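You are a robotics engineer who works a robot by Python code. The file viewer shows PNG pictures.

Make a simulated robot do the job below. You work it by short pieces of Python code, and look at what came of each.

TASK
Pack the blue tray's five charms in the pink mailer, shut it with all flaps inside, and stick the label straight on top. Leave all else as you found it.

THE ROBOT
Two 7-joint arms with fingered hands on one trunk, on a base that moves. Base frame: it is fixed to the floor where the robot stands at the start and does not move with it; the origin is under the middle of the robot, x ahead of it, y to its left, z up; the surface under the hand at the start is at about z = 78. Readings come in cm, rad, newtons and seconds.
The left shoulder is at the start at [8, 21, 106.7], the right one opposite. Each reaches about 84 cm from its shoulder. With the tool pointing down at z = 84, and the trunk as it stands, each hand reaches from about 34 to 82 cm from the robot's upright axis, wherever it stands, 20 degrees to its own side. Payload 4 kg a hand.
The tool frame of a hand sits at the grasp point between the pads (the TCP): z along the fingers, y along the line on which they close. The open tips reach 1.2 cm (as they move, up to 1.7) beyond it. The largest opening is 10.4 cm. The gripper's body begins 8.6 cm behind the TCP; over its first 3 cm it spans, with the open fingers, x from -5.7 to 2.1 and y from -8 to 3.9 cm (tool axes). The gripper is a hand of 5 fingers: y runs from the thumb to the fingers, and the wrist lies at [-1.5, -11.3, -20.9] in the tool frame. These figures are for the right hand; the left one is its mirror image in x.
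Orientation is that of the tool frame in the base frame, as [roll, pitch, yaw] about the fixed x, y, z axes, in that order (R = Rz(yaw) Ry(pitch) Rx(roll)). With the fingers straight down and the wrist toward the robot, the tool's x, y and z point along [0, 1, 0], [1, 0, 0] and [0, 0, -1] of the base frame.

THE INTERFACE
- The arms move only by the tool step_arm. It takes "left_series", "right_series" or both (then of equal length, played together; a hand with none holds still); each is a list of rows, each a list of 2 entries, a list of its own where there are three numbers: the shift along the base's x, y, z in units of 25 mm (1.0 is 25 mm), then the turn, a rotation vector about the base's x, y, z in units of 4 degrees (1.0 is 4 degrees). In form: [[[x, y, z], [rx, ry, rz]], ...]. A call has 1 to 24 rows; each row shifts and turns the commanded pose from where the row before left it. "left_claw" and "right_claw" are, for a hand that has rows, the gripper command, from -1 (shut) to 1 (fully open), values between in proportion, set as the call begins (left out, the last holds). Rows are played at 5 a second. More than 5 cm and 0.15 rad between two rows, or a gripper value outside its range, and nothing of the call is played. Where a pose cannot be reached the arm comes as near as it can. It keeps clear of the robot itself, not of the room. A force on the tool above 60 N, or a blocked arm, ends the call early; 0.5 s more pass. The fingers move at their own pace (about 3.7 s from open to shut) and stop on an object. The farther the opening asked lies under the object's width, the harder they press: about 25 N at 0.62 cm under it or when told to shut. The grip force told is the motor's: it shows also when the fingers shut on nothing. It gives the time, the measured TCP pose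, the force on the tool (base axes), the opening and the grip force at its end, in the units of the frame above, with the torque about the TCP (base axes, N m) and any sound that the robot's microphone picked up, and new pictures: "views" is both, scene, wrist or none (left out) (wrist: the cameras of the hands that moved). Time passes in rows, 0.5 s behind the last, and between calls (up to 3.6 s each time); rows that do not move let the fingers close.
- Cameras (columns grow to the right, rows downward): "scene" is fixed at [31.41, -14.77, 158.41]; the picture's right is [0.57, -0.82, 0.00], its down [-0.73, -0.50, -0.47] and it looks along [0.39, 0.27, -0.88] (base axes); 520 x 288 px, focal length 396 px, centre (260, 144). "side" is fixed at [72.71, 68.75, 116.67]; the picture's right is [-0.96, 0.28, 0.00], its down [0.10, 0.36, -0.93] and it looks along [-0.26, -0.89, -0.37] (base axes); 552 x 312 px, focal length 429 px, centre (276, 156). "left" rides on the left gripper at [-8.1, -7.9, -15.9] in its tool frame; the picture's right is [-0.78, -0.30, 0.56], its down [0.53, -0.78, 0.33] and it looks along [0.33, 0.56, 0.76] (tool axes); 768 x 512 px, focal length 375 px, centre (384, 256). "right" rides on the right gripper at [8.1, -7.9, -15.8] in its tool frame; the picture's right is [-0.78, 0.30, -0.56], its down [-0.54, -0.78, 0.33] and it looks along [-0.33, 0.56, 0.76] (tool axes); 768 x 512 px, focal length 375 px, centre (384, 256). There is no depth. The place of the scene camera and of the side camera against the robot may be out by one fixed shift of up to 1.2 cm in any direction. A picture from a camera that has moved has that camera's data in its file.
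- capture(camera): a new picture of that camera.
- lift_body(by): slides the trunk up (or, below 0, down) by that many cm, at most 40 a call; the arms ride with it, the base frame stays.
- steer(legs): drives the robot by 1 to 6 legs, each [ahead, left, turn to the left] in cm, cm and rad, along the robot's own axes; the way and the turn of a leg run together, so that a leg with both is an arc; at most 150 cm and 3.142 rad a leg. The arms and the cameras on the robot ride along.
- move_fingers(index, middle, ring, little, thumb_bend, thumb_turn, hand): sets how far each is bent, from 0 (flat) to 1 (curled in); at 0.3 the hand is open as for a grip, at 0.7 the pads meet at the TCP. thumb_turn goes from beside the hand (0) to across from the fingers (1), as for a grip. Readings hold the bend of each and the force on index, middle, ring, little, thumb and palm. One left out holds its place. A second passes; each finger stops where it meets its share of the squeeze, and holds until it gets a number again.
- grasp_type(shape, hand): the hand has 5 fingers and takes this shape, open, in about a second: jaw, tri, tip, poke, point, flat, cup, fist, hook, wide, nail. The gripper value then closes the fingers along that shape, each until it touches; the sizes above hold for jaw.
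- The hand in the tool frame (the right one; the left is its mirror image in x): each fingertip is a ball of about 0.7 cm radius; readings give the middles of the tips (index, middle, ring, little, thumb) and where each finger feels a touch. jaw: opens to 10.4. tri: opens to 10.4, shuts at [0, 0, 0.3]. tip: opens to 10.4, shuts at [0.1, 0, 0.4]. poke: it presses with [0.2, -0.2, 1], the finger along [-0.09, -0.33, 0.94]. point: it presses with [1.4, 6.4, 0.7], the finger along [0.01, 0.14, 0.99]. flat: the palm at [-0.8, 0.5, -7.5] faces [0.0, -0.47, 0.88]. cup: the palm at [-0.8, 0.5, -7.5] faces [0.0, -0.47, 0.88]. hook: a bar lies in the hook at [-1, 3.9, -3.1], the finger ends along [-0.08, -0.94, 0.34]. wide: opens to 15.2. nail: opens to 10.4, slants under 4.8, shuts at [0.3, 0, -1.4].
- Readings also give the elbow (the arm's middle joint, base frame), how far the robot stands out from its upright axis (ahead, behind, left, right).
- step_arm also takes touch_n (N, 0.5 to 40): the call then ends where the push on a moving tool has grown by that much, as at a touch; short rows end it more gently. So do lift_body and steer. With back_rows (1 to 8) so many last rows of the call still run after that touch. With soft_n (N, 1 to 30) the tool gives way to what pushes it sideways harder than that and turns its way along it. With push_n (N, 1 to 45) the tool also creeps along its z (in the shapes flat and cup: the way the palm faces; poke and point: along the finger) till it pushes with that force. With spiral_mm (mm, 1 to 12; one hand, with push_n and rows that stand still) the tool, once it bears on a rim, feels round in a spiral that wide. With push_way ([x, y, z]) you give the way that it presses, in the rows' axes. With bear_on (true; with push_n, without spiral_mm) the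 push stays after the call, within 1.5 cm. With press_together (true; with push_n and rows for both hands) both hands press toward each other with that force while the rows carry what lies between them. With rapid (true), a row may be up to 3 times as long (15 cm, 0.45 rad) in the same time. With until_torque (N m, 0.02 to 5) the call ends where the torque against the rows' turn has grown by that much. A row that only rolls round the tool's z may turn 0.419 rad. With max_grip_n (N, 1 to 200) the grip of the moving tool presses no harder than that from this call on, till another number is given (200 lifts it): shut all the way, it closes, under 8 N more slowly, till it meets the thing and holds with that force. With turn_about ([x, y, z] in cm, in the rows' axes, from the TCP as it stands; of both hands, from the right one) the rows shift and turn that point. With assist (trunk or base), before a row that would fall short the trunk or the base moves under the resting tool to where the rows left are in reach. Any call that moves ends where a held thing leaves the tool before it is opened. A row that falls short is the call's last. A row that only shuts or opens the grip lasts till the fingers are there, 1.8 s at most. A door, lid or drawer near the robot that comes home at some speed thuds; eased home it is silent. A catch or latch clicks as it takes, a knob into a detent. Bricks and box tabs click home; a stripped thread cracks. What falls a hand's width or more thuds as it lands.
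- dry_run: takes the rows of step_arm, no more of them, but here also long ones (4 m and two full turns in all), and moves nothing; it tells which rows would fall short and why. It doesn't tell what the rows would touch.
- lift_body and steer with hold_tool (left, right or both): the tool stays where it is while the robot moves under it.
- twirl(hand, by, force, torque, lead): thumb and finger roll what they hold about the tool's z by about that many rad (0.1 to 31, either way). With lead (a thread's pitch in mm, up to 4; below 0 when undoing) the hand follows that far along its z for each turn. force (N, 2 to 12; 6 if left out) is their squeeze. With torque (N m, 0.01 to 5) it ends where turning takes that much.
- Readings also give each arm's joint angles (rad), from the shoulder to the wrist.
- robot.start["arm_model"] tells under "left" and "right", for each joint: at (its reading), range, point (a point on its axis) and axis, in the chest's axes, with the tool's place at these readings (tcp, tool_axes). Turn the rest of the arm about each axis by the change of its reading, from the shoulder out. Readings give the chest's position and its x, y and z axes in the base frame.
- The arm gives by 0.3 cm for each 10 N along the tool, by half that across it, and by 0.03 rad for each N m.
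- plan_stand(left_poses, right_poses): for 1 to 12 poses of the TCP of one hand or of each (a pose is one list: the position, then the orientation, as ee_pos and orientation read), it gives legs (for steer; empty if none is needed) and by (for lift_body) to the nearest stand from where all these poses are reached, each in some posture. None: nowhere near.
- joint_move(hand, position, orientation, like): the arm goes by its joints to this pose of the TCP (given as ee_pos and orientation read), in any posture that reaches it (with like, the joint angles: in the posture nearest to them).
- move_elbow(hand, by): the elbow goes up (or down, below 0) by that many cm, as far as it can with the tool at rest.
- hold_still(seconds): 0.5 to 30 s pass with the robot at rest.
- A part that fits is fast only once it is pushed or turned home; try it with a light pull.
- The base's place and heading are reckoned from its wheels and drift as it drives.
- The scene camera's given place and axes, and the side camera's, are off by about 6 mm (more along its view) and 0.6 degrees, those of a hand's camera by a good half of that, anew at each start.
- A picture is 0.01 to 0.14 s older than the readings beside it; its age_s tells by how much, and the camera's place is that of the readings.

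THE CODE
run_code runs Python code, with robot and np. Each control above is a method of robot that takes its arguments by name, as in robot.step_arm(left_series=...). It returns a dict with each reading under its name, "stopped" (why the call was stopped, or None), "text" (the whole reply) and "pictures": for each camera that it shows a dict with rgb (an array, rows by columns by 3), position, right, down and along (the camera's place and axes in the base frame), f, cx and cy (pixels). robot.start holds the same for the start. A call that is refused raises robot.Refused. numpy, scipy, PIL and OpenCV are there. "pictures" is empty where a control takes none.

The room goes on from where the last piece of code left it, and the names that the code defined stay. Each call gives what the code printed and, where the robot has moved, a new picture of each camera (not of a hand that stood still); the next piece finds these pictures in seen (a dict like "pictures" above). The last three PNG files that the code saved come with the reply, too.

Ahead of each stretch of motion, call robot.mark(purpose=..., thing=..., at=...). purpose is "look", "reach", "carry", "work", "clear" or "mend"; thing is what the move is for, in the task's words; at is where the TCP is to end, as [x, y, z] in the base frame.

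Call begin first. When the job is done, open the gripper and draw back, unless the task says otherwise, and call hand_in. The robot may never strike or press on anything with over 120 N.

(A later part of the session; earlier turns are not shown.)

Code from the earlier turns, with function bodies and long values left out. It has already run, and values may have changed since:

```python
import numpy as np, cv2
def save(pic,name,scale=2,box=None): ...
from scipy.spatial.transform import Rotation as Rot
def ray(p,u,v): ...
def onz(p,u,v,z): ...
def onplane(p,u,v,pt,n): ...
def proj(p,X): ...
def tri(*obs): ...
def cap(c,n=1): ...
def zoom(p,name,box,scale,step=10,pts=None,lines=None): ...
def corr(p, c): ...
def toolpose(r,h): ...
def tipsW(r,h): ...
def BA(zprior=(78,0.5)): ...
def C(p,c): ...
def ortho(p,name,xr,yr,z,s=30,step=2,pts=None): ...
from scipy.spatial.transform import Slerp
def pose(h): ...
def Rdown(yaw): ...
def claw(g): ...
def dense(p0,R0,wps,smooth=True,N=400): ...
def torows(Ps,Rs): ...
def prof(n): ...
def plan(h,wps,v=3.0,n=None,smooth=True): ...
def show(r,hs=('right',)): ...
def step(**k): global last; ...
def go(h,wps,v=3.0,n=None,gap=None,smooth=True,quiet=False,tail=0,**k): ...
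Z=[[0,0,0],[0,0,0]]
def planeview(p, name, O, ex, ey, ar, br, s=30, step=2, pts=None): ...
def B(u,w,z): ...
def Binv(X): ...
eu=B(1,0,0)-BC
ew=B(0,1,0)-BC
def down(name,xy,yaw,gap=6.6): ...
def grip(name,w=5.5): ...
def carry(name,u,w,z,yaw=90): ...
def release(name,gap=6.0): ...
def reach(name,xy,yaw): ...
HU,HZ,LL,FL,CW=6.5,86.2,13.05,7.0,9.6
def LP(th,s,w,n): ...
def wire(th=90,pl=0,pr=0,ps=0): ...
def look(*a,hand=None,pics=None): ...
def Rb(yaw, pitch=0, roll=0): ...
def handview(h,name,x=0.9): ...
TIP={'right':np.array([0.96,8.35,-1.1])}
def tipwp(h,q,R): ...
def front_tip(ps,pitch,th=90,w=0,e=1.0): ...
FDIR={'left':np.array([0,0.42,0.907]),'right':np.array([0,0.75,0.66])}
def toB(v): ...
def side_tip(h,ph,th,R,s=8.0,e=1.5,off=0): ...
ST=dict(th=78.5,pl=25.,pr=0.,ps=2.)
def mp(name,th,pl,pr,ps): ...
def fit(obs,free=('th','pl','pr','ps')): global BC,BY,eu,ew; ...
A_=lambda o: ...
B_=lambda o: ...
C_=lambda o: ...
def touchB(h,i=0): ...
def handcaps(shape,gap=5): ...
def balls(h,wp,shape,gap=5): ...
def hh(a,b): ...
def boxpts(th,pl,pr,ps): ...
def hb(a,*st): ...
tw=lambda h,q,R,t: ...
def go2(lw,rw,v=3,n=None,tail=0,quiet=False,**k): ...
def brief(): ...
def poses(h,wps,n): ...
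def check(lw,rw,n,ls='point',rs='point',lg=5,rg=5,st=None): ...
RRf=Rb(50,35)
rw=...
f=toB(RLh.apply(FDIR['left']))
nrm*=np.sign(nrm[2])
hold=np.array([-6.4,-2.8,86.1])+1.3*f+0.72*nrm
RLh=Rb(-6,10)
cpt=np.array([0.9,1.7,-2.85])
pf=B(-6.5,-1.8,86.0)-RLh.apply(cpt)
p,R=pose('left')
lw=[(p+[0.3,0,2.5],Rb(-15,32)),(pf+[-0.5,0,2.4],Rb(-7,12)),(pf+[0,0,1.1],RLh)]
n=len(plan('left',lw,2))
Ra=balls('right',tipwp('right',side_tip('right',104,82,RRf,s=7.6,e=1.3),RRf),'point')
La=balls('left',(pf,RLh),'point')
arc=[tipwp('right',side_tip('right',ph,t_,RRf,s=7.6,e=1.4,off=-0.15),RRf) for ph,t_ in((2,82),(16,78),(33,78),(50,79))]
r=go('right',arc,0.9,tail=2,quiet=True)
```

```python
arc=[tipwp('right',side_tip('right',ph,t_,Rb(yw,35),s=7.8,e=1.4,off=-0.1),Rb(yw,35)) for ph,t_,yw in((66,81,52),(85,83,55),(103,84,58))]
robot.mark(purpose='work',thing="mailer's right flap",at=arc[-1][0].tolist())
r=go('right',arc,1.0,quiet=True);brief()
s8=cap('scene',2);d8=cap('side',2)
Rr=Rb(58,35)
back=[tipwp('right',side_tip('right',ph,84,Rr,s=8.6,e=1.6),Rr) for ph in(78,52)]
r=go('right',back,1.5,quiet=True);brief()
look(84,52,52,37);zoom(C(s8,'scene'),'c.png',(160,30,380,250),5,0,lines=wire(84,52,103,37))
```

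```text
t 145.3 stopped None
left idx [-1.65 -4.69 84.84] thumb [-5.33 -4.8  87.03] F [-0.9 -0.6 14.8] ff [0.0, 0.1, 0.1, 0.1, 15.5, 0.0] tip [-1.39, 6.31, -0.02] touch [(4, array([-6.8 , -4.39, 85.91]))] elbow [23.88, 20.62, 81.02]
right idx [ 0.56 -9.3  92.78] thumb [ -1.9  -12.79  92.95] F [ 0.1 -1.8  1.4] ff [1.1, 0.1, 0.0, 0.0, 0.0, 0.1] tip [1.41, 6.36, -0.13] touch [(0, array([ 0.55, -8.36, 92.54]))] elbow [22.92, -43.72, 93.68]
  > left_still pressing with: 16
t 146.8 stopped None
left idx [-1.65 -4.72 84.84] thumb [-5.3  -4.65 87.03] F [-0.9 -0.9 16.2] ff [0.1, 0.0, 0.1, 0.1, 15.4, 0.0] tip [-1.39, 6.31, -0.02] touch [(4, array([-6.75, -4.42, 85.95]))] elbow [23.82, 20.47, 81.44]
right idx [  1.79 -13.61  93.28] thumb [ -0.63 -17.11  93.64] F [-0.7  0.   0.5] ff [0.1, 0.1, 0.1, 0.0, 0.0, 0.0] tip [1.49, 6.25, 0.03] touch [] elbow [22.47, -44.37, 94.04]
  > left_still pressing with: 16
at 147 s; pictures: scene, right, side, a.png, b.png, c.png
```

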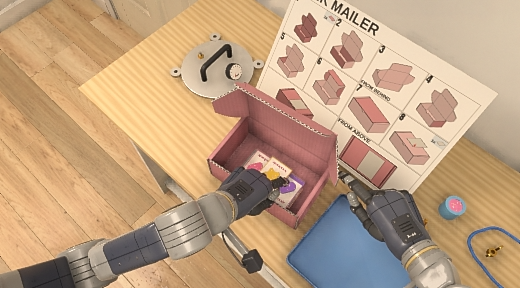

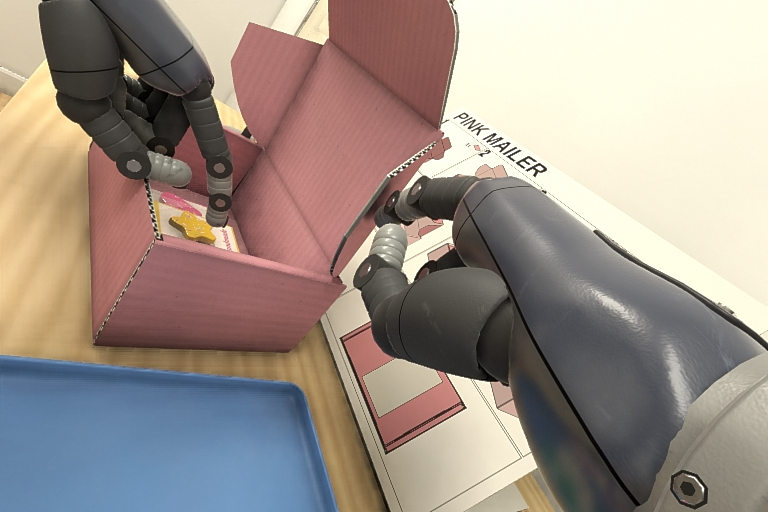

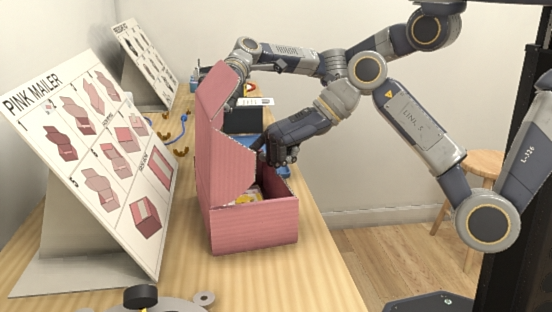

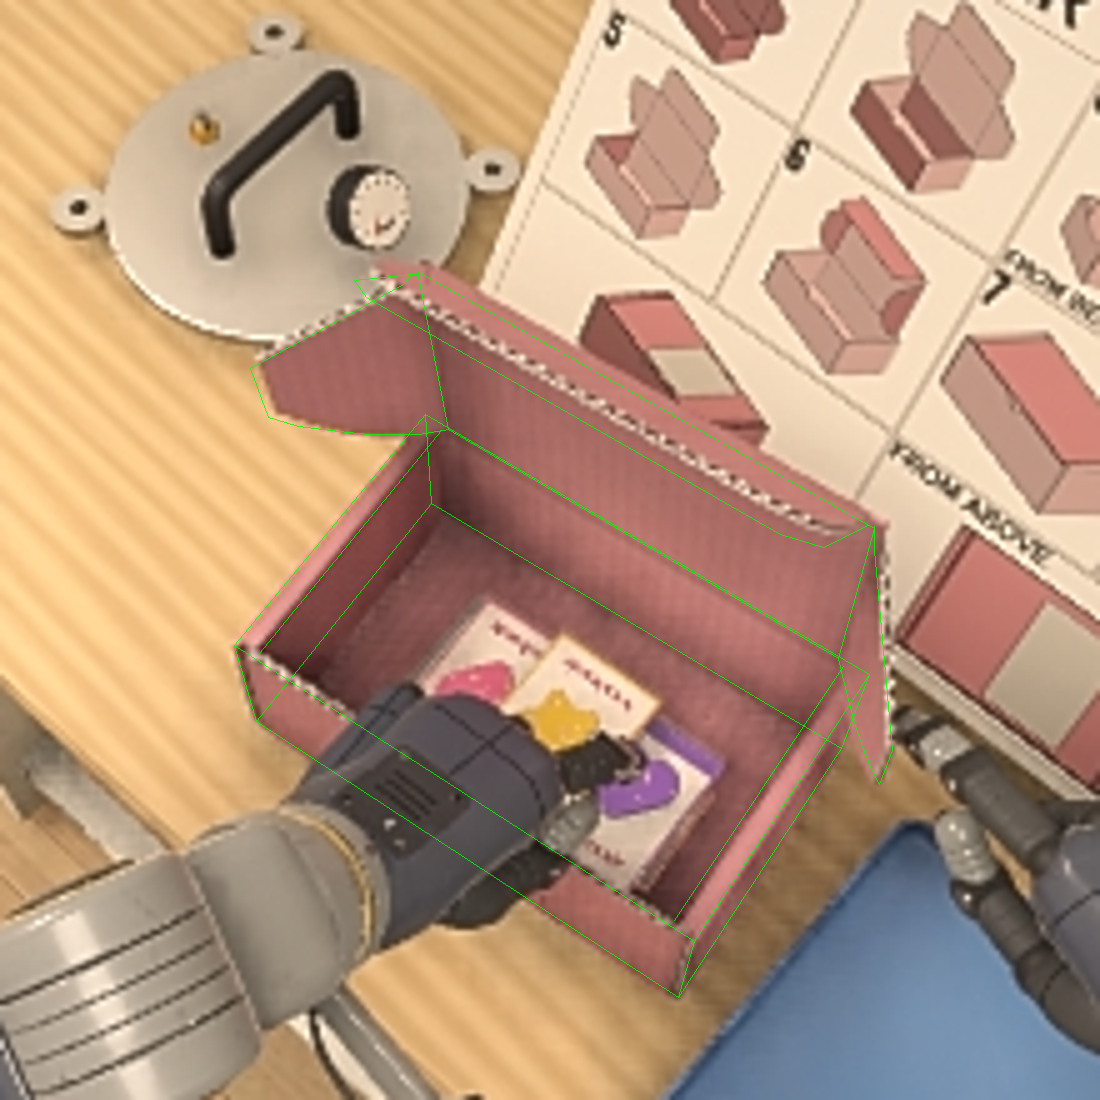

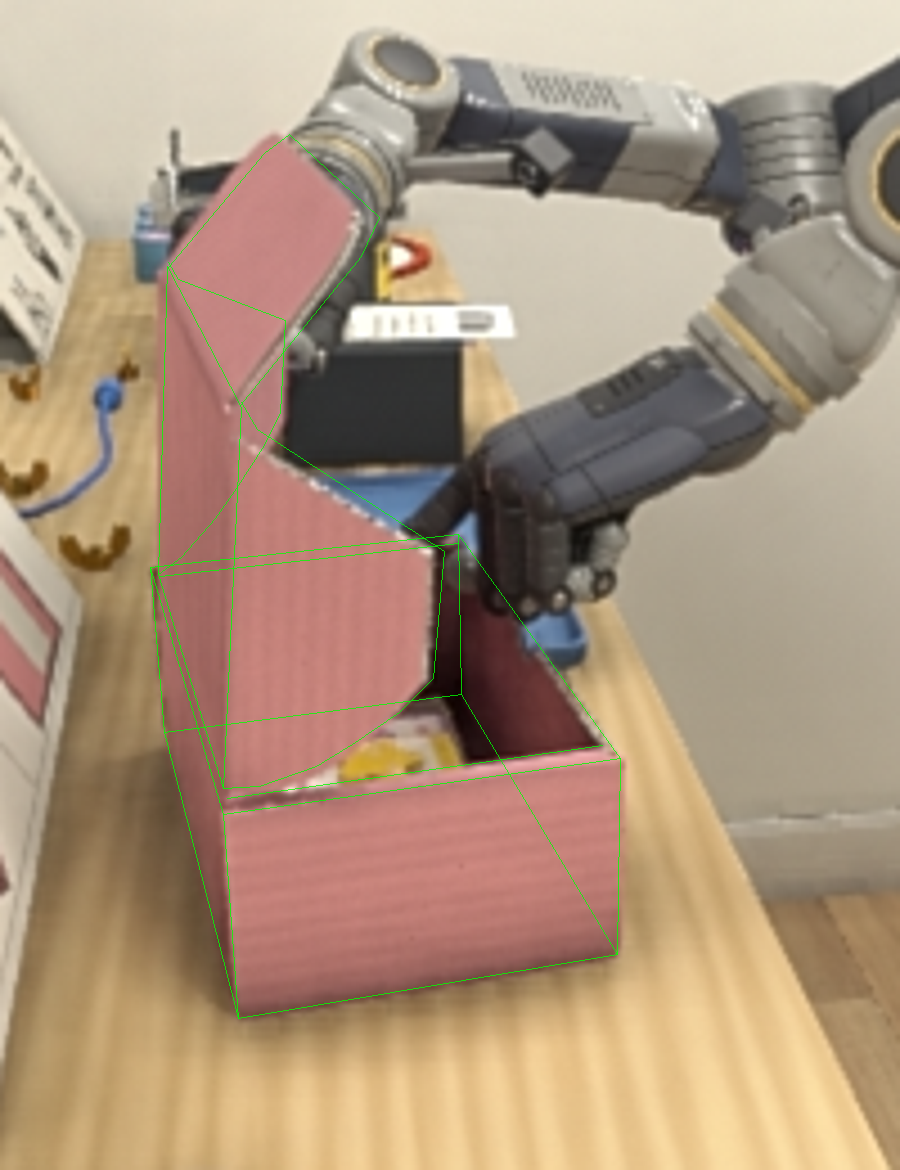

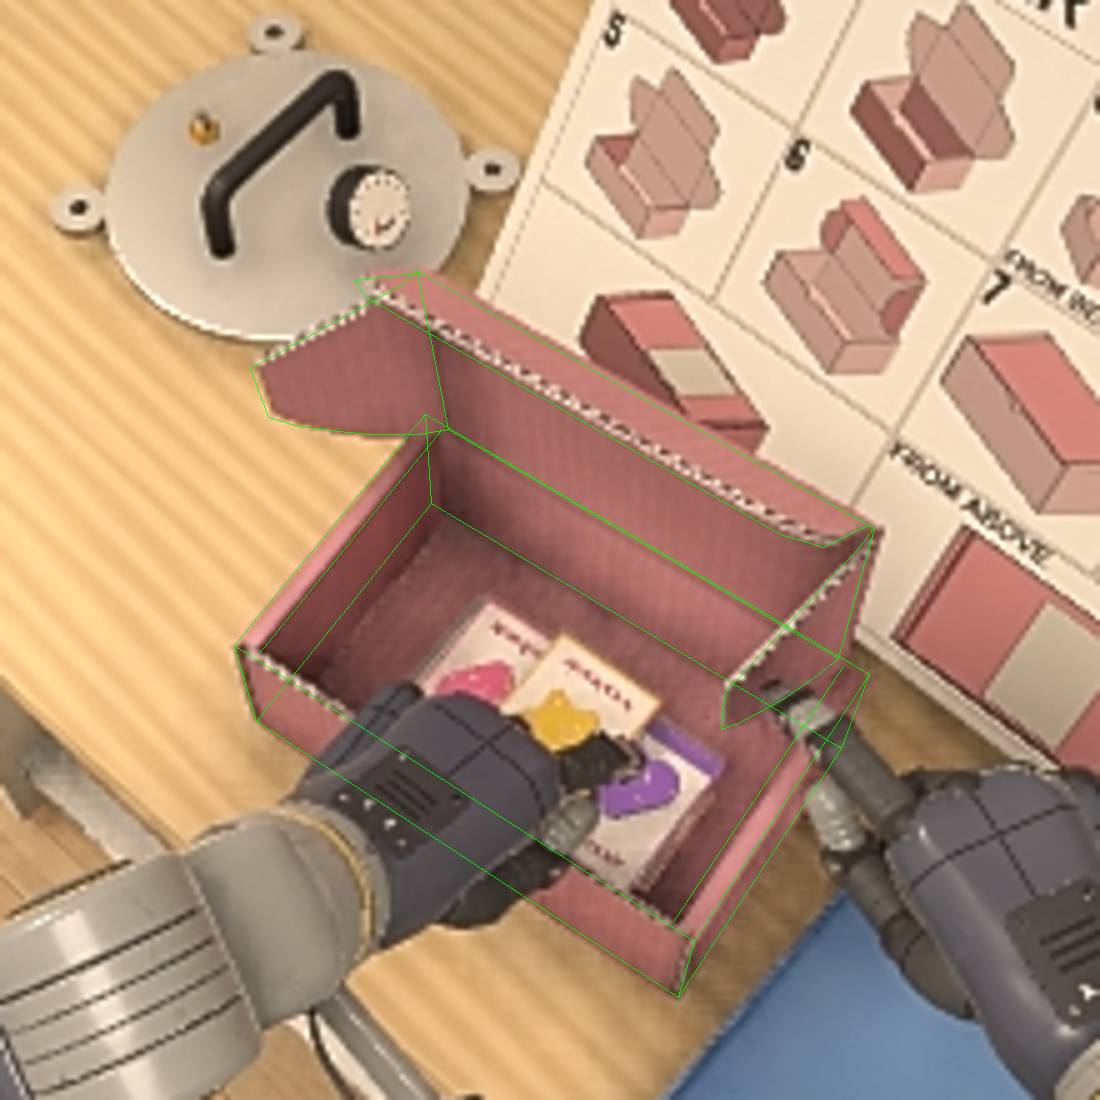

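```python
ST.update(th=85.5,pl=52.,pr=53.,ps=34.)
G=7.3
tI=np.array([-0.87,G/2+0.65,0.38]);tT=np.array([0,-G/2-0.75,0.3])
def dbl(th,T,beta,D=(7.7,-3.7,-1.95)):
    # thumb centre T (s,w,n) in the lid's frame; beta turns the approach from the side toward the front
    Tw=B(*LP(th,*T));a=B(*LP(th,*(np.add(T,D))))-Tw
    z=B(*LP(th,0,-np.cos(np.radians(beta)),-np.sin(np.radians(beta))))-B(*LP(th,0,0,0))
    R,_=Rot.align_vectors([a/np.linalg.norm(a),z],[(tI-tT)/np.linalg.norm(tI-tT),[0,0,1]],weights=[np.inf,1])
    return (Tw-R.apply(tT),R)
def flapball(sg,ph,s,d,r):
    f=np.radians(ph);return (s,sg*(CW+d*np.cos(f)+r*np.sin(f)),d*np.sin(f)-r*np.cos(f))
for beta in(0,15,30):
    for th,T,st in((85,flapball(1,50,9.9,4.4,0.95),(85,52,53,34)),(85,flapball(1,97,9.9,4.3,0.95),(85,97,97,34)),(65,flapball(1,97,9,4.7,0.95),(65,97,97,48)),(42,flapball(1,97,8.9,4.7,0.95),(42,97,97,48))):
        w=dbl(th,T,beta);a=balls('left',w,'tri',G)
        print(beta,th,'wrist',w[0]+w[1].apply([1.5,-11.3,-20.9]),'cam',w[0]+w[1].apply([-8.4,-8.4,-16.5]),'zmin',round((a[0][:,2]-a[1]).min(),1),hb(a,*st))
```

```text
0 85 wrist [63.95 38.04 98.05] cam [ 54.79  32.41 101.26] zmin 94.1 {'L': (0.1, [-0.0, -4.4, 0.3]), 'F': (1.1, [-0.9, 4.3, 0.4])}
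0 85 wrist [62.34 34.9  97.91] cam [ 53.18  29.27 101.12] zmin 93.9 {'L': (-0.0, [-0.0, -4.4, 0.3]), 'F': (-0.2, [-0.9, 4.3, 0.4])}
0 65 wrist [58.6  34.84 94.83] cam [48.9  29.22 94.72] zmin 90.8 {'lid': (1.4, [2.5, 0.6, -3.7]), 'L': (-0.0, [-0.0, -4.4, 0.3]), 'F': (0.1, [-0.9, 4.3, 0.4])}
0 42 wrist [55.92 34.84 91.04] cam [47.04 29.21 87.13] zmin 84.9 {'lid': (1.3, [2.5, 0.6, -3.7]), 'L': (-0.0, [-0.0, -4.4, 0.3]), 'F': (-0.0, [-0.9, 4.3, 0.4])}
15 85 wrist [57.96 37.45 98.75] cam [ 50.25  29.53 100.64] zmin 94.7 {'L': (0.1, [-0.0, -4.4, 0.3]), 'F': (1.1, [-0.9, 4.3, 0.4])}
15 85 wrist [56.35 34.31 98.61] cam [ 48.64  26.39 100.5 ] zmin 94.6 {'L': (-0.0, [-0.0, -4.4, 0.3]), 'F': (-0.2, [-0.9, 4.3, 0.4])}
15 65 wrist [52.73 34.25 93.44] cam [44.84 26.34 92.58] zmin 89.4 {'L': (-0.0, [-0.0, -4.4, 0.3]), 'F': (0.1, [-0.9, 4.3, 0.4])}
15 42 wrist [51.06 34.25 87.46] cam [44.13 26.33 83.58] zmin 81.2 {'L': (-0.0, [-0.0, -4.4, 0.3]), 'F': (-0.0, [-0.9, 4.3, 0.4])}
30 85 wrist [52.11 35.24 98.66] cam [46.6  25.5  99.34] zmin 94.7 {'L': (0.1, [-0.0, -4.4, 0.3]), 'F': (1.1, [-0.9, 4.3, 0.4])}
30 85 wrist [50.5  32.1  98.52] cam [44.99 22.36 99.2 ] zmin 94.5 {'L': (-0.0, [-0.0, -4.4, 0.3]), 'F': (-0.2, [-0.9, 4.3, 0.4])}
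30 65 wrist [47.27 32.05 91.36] cam [41.85 22.31 90.1 ] zmin 87.4 {'L': (-0.0, [-0.0, -4.4, 0.3]), 'F': (0.1, [-0.9, 4.3, 0.4])}
30 42 wrist [46.84 32.05 83.41] cam [42.36 22.31 80.13] zmin 77.6 {'L': (-0.0, [-0.0, -4.4, 0.3]), 'F': (-0.0, [-0.9, 4.3, 0.4])}
at 147 s; pictures: none, as the robot has not moved
```

```python
p,R=pose('left')
w0=dbl(85.5,flapball(1,48,9.9,4.4,0.95),20);pre=(w0[0]+ew*3-eu*0.5,w0[1])
mid=Slerp([0,1],Rot.concatenate([R,pre[1]]))
lw=[(p+[-0.5,0,4.5],R),(B(-11,9,95),mid(0.45)),(B(-5,16,98),mid(0.85)),pre]
chain=lw+[w0,dbl(85,flapball(1,97,9.9,4.3,0.95),20),dbl(65,flapball(1,97,9,4.7,0.95),11),dbl(42,flapball(1,97,8.9,4.7,0.95),0)]
rows=torows(np.array([p]+[w[0] for w in chain]),[R]+[w[1] for w in chain]);dr=robot.dry_run(left_series=rows);print(dr['text'])
n=len(plan('left',lw,3));check(lw,None,n)
if dr['text'].startswith('every'):
    robot.mark(purpose='reach',thing="mailer's left and front flaps",at=w0[0].tolist())
    r=go('left',lw,3,quiet=True)
    last=robot.grasp_type(shape='tri',hand='left');brief();show(last,('left',))
    look(*ST.values())
```

```text
every row is in reach
left fingertips at the last pose, as now bent (base frame): [[50.7, 8.4, 95.6], [54.3, 16.7, 93.2], [55.5, 17.4, 93.8], [56.5, 17.9, 94.6], [51.1, 12.3, 93.9]]
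1 L {'wall': (1.0, [-1.8, 2.6, -2.9])} R  hh 10.1 zmin 84.8 92.0
2 L {} R  hh 9.7 zmin 86.5 92.0
3 L {} R  hh 9.1 zmin 88.6 92.0
4 L {} R  hh 9.1 zmin 90.6 92.0
5 L {} R  hh 10.6 zmin 92.4 92.0
6 L {} R  hh 12.9 zmin 94.0 92.0
7 L {} R  hh 15.6 zmin 95.3 92.0
8 L {} R  hh 18.3 zmin 96.0 92.0
9 L {} R  hh 20.4 zmin 96.6 92.0
10 L {} R  hh 22.1 zmin 97.1 92.0
11 L {} R  hh 23.8 zmin 97.5 92.0
12 L {} R  hh 25.3 zmin 97.9 92.0
13 L {} R  hh 26.4 zmin 97.3 92.0
14 L {} R  hh 27.1 zmin 96.4 92.0
15 L {} R  hh 27.3 zmin 95.9 92.0
16 L {} R  hh 27.3 zmin 95.5 92.0
17 L {} R  hh 27.2 zmin 95.2 92.0
18 L {} R  hh 27.1 zmin 95.0 92.0
19 L {} R  hh 27.0 zmin 94.9 92.0
t 151.9 stopped None
left idx [  4.29  12.1  103.95] thumb [ 2.08 16.79 94.04] F [-0.3  0.1  0. ] ff [0.0, 0.0, 0.0, 0.0, 0.0, 0.0] tip [-0.85, 5.72, 0.35] touch [] elbow [29.42, 29.25, 87.16]
right idx [  1.84 -13.47  93.22] thumb [ -0.58 -16.96  93.58] F [ 0.7 -0.2 -0.2] ff [0.0, 0.1, 0.1, 0.0, 0.0, 0.1] tip [1.49, 6.25, 0.03] touch [] elbow [22.29, -44.34, 94.16]
t 151.9 stopped: None
left pos [63.44, 17.66, 98.98] ori [2.051, 0.088, 0.406] F [-0.3, 0.1, 0.0] gap 9.51 grip 0.1 ff [0.0, 0.0, 0.0, 0.0, 0.0, 0.0]
   tips [[-0.85, 5.72, 0.35], [0.88, 5.57, 0.48], [2.38, -0.76, -5.63], [3.57, -0.94, -6.3], [-0.17, -5.44, 0.32]] elbow [29.42, 29.25, 87.16] q [0.37, 0.932, 0.033, 0.96, 1.695, -1.497, -1.171]
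at 152 s; pictures: scene, left, side, a.png, b.png
```

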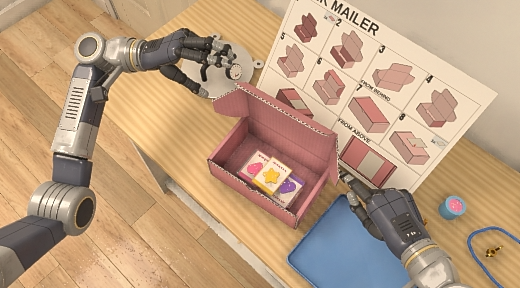

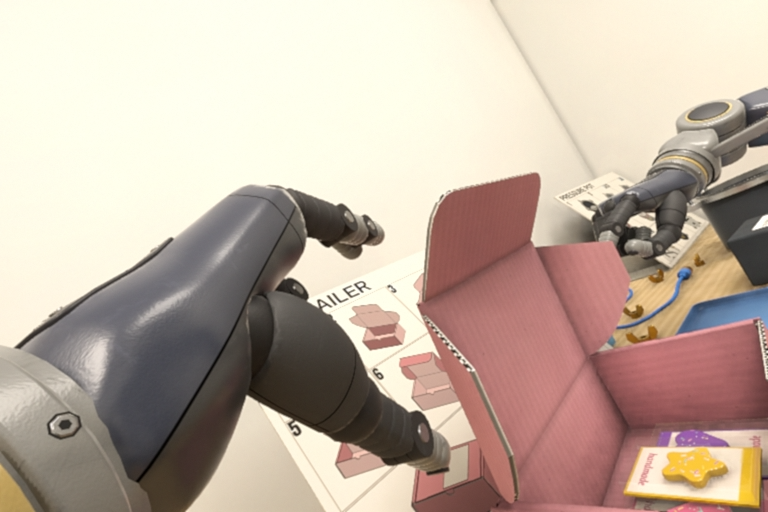

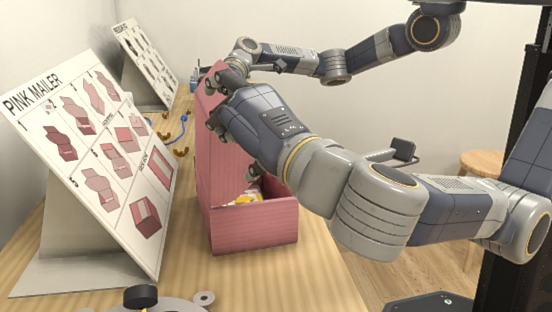

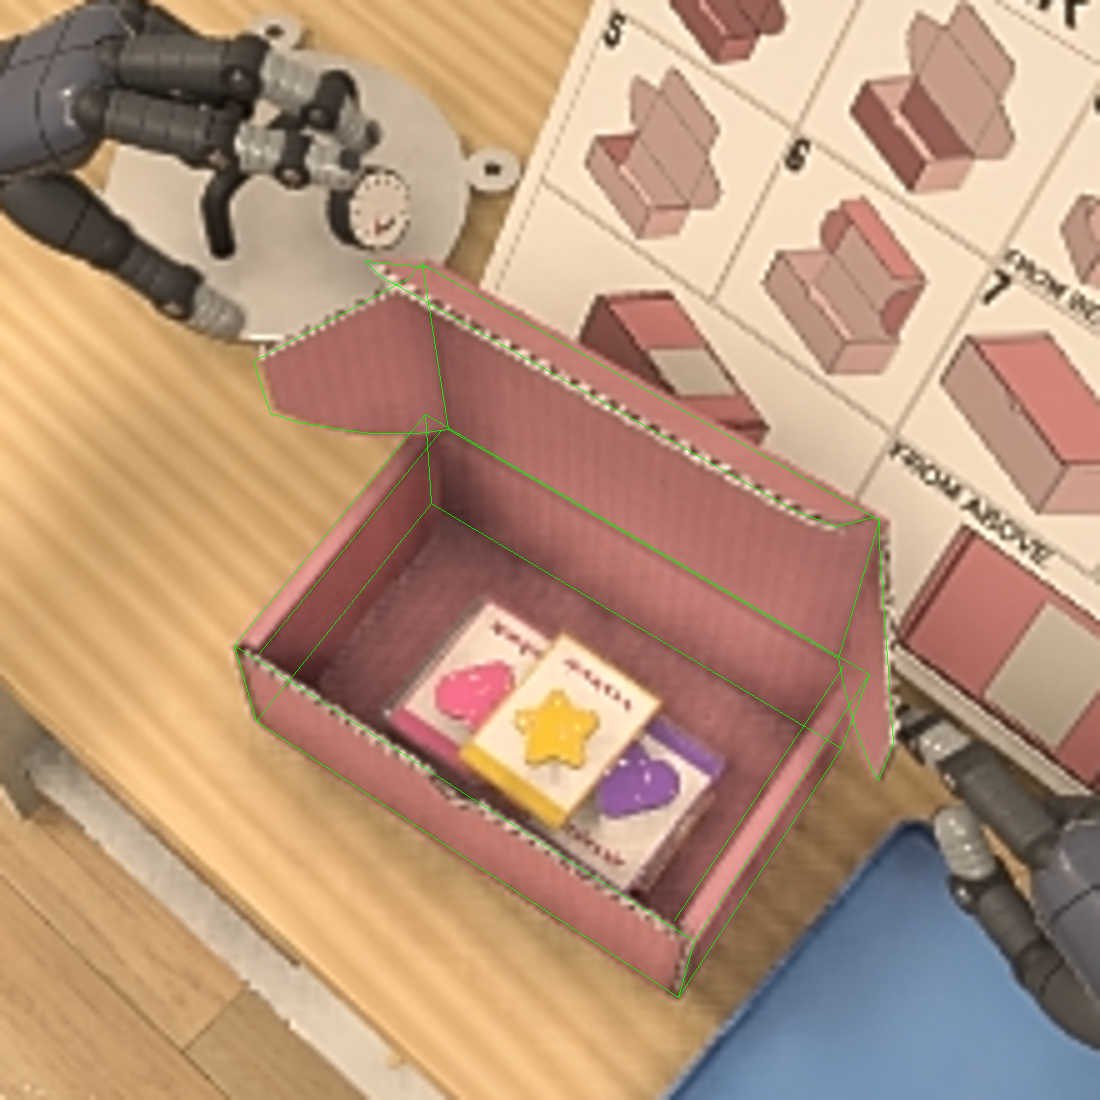

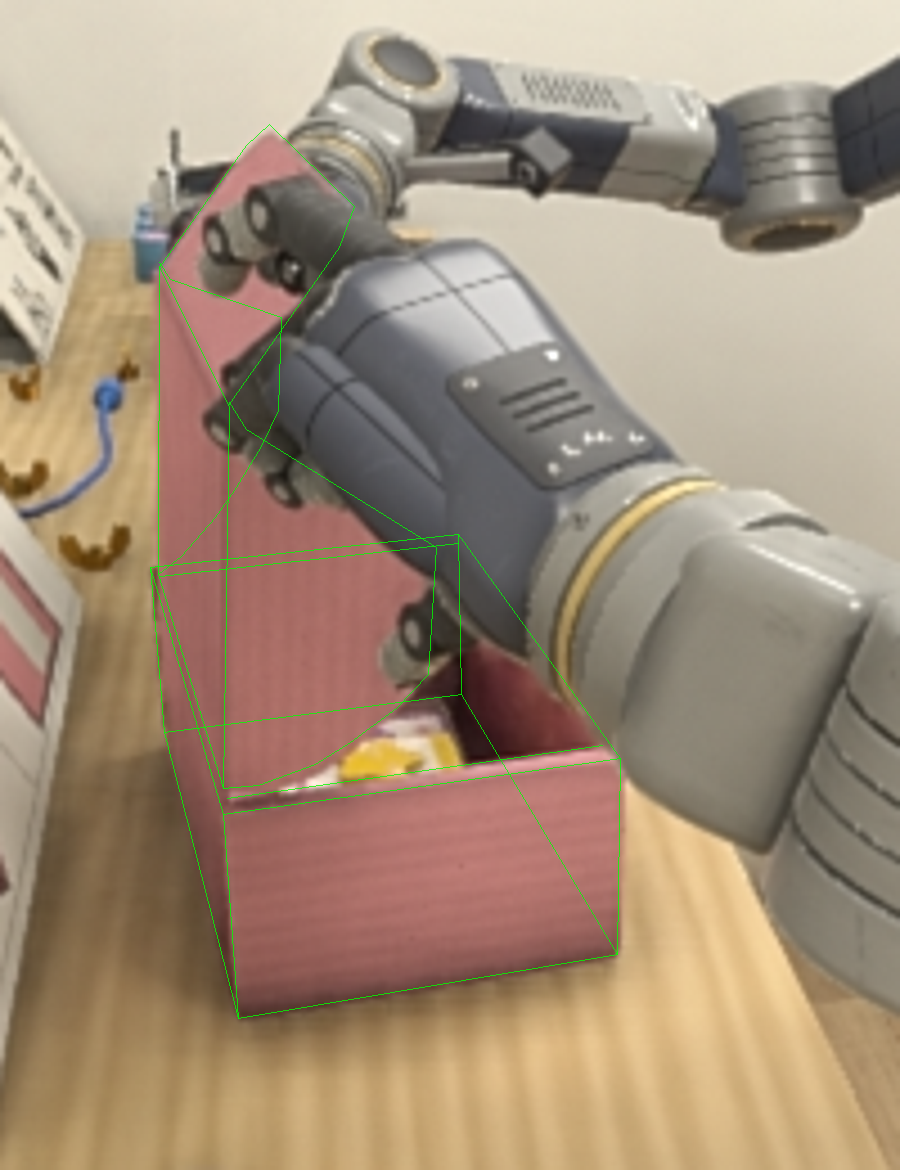

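```python
Rr=Rb(58,35)
rt=lambda th,ph,s=9.0,d=4.8,R=Rr:tipwp('right',LP(th,*flapball(-1,ph,s,d,0.88)),R)
robot.mark(purpose='work',thing="mailer's side flaps",at=w0[0].tolist())
r=go2([w0],[rt(85.5,49,9.1,5.1)],n=4,left_claw=claw(G));print(r['left_fingertips'])
lw=[dbl(85,flapball(1,ph,9.9,d,0.95),20) for ph,d in((65,4.4),(81,4.35),(98,4.3))]
rw=[rt(85,ph,9.1,d) for ph,d in((65,5.0),(81,4.9),(98,4.8))]
r=go2(lw,rw,n=6,tail=2)
look(85,98,98,36,hand='left')
```

```text
t 154.3 stopped None
left idx [  4.46   9.65 103.62] thumb [ 3.07 13.32 95.71] F [ 0.2 -0.   0.7] ff [0.1, 0.0, 0.0, 0.1, 0.0, 0.0] tip [-0.76, 4.3, 0.4] touch [] elbow [29.77, 28.4, 87.04]
right idx [  2.27 -13.59  94.92] thumb [ -0.16 -17.09  95.28] F [ 0.1 -0.7  0. ] ff [0.0, 0.0, 0.0, 0.0, 0.1, 0.0] tip [1.49, 6.25, 0.03] touch [] elbow [22.75, -44.55, 94.95]
[[-0.76, 4.3, 0.4], [0.87, 4.25, 0.41], [2.52, -0.72, -5.53], [3.71, -0.86, -6.25], [0.04, -4.5, 0.36]]
t 156.4 stopped None
left idx [  2.68   6.22 103.48] thumb [ 1.31  9.9  95.56] F [ 0.   1.8 -0.2] ff [0.1, 0.0, 0.0, 0.0, 1.7, 0.0] tip [-0.76, 4.3, 0.4] touch [(4, array([ 1.36,  9.33, 95.6 ]))] elbow [28.18, 26.79, 84.96]
right idx [ 0.96 -9.88 94.99] thumb [ -1.56 -13.34  95.21] F [-0.2  -1.58 -0.45] ff [1.4, 0.0, 0.1, 0.0, 0.0, 0.0] tip [1.39, 6.33, -0.05] touch [(0, array([ 0.91, -9.08, 94.81]))] elbow [22.48, -44.3, 94.72]
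at 156 s; pictures: scene, right, left, side, a.png, b.png, c.png
```

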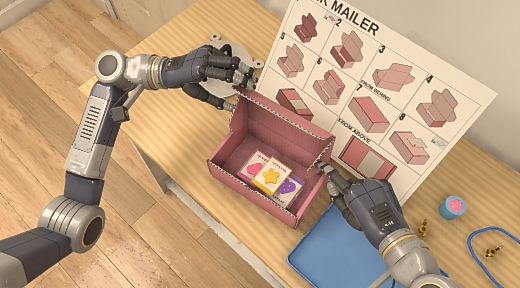

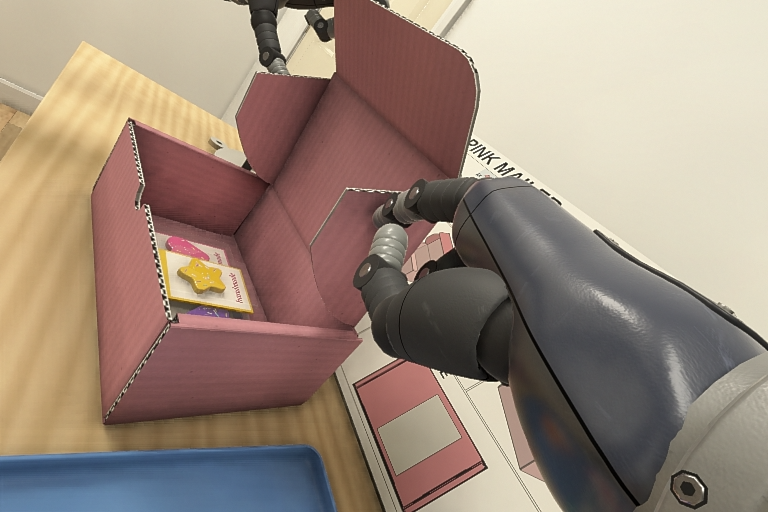

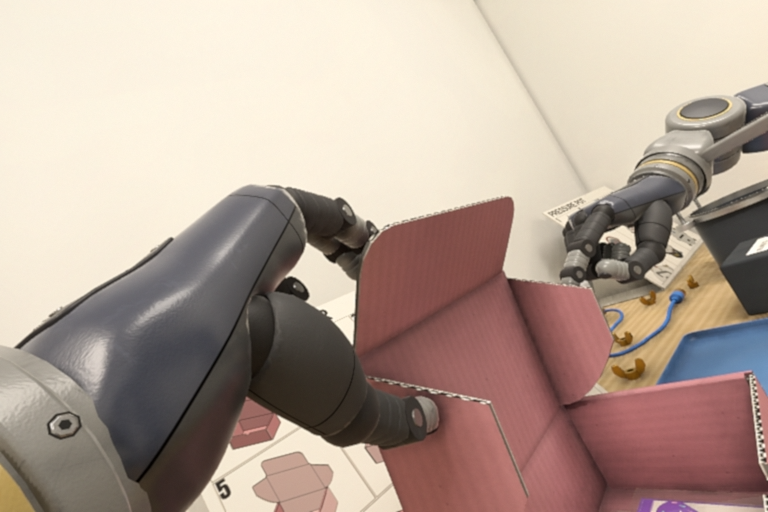

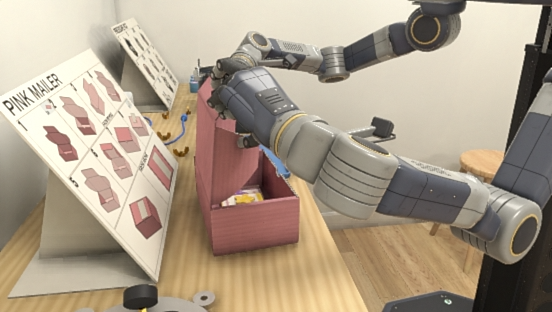

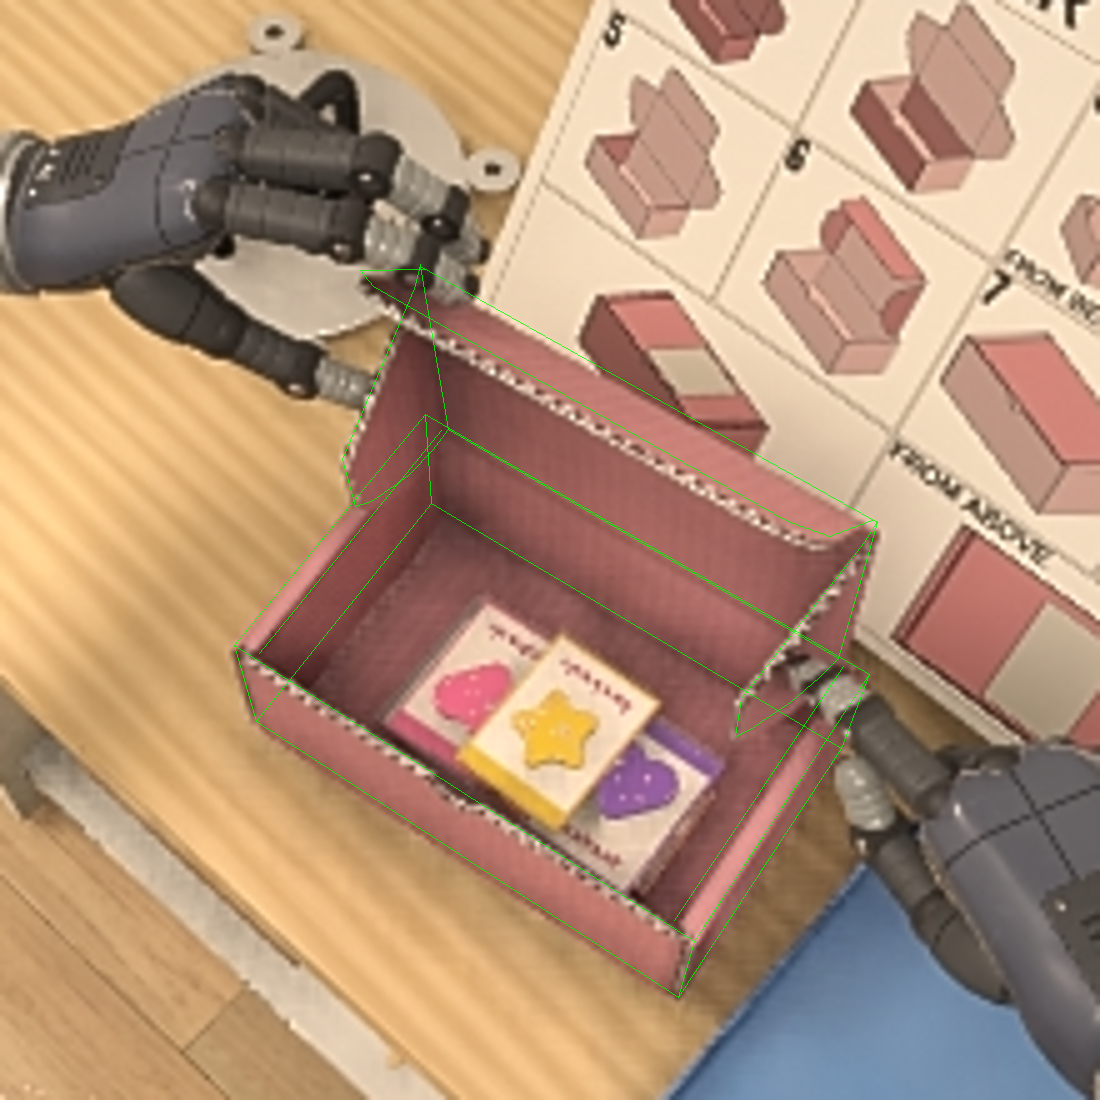

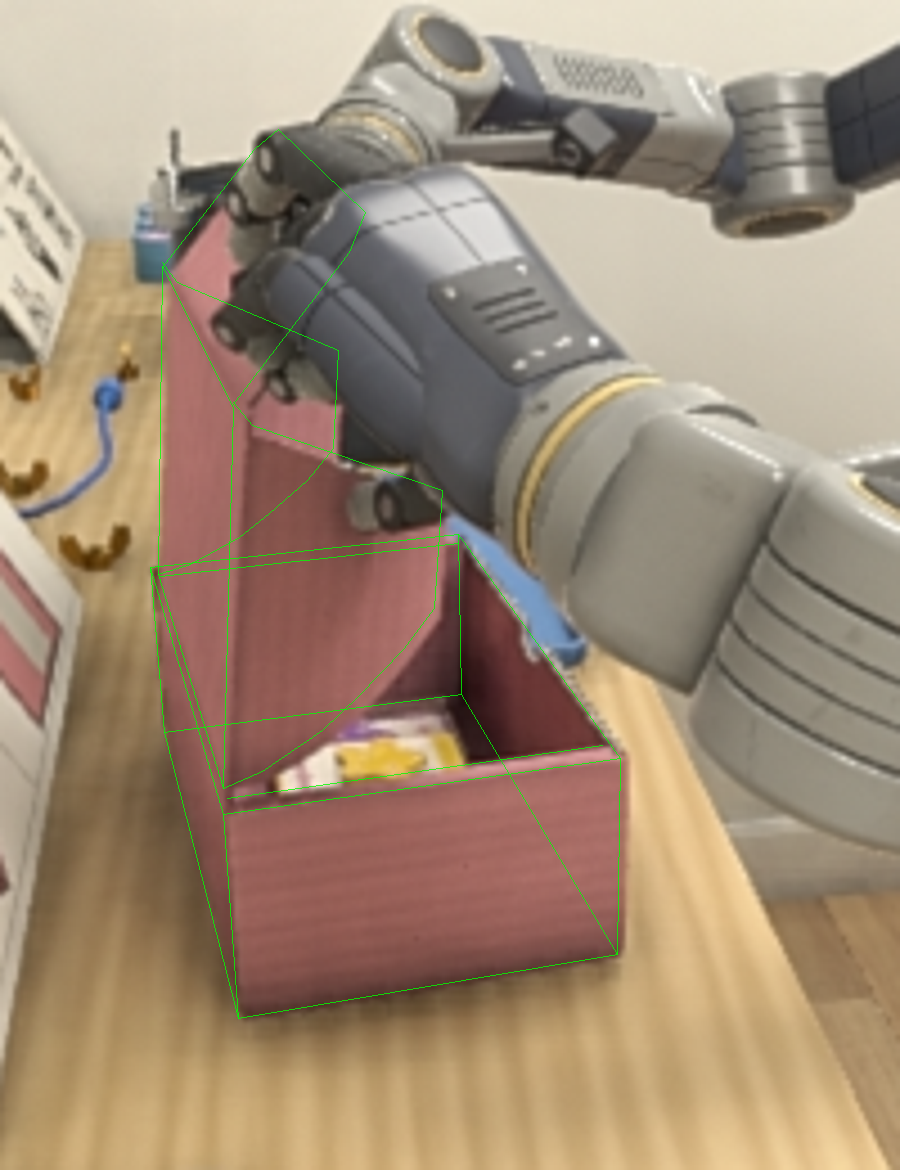

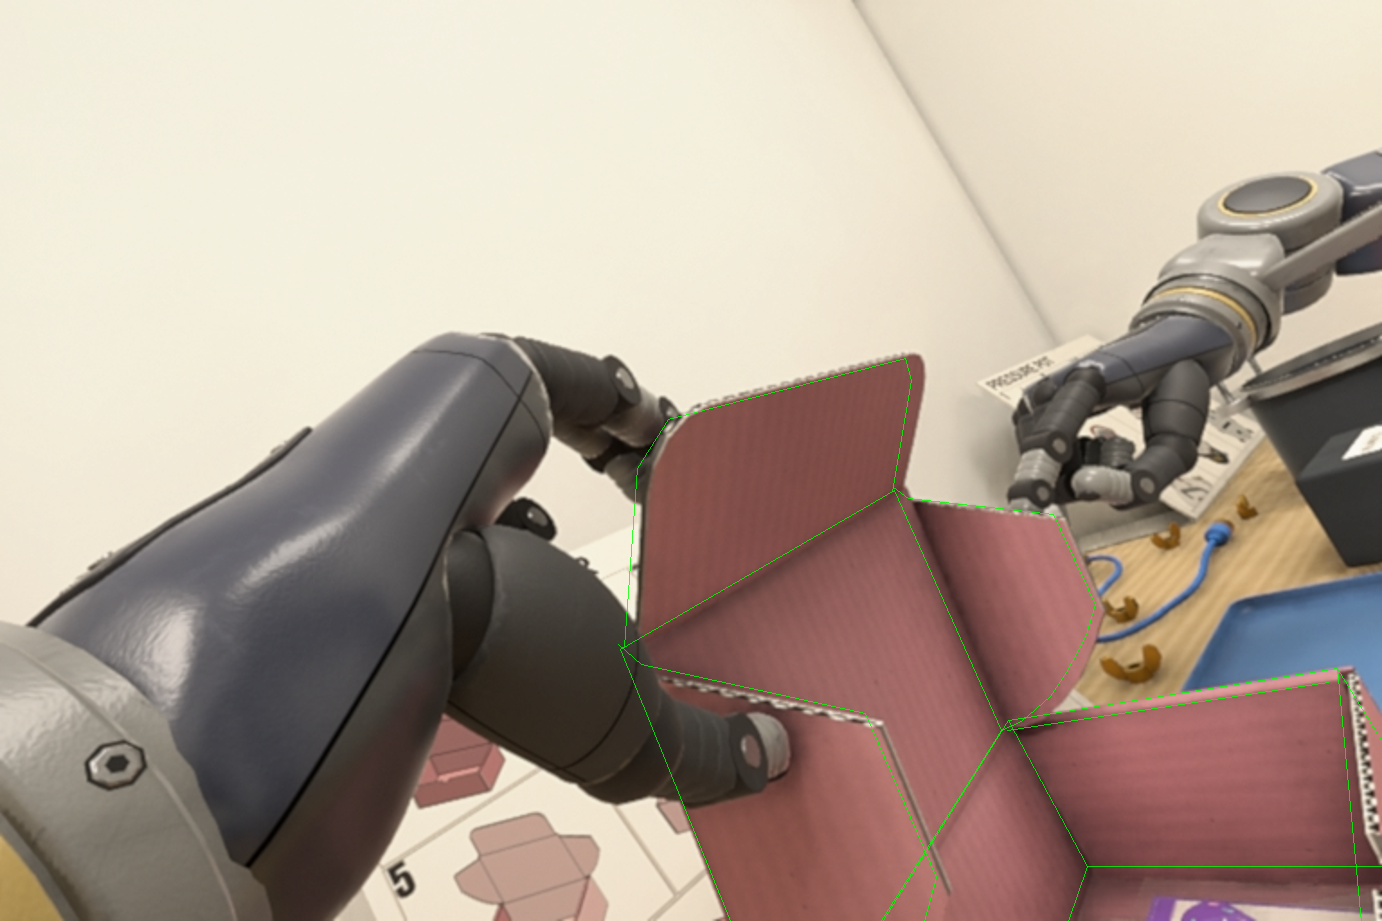

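```python
lw=[dbl(th,flapball(1,99,s,d,0.95),be) for th,s,d,be in((80,9.3,4.45,18),(70,8.95,4.65,13),(60,8.9,4.7,9))]
rw=[rt(th,99,8.9,4.8) for th in(80,70,60)]
robot.mark(purpose='work',thing="mailer's lid",at=lw[-1][0].tolist())
r=go2(lw,rw,n=9,tail=2)
look(60,99,99,48,hand='left')
```

```text
t 159.1 stopped None
left idx [-4.35  6.11 99.25] thumb [-2.12  9.79 91.45] F [0.4  1.06 1.82] ff [1.4, 0.1, 0.1, 0.0, 1.5, 0.0] tip [-0.91, 4.36, 0.4] touch [(0, array([-4.36,  5.98, 98.73])), (4, array([-1.91,  9.15, 91.51]))] elbow [26.79, 26.2, 83.81]
right idx [-2.39 -9.78 91.56] thumb [ -4.81 -13.18  91.92] F [-0.09 -1.08  0.38] ff [1.3, 0.0, 0.0, 0.0, 0.1, 0.0] tip [1.45, 6.17, -0.01] touch [(0, array([-2.38, -8.82, 91.55]))] elbow [19.77, -44.89, 92.65]
at 160 s; pictures: scene, right, left, side, a.png, b.png, c.png
```

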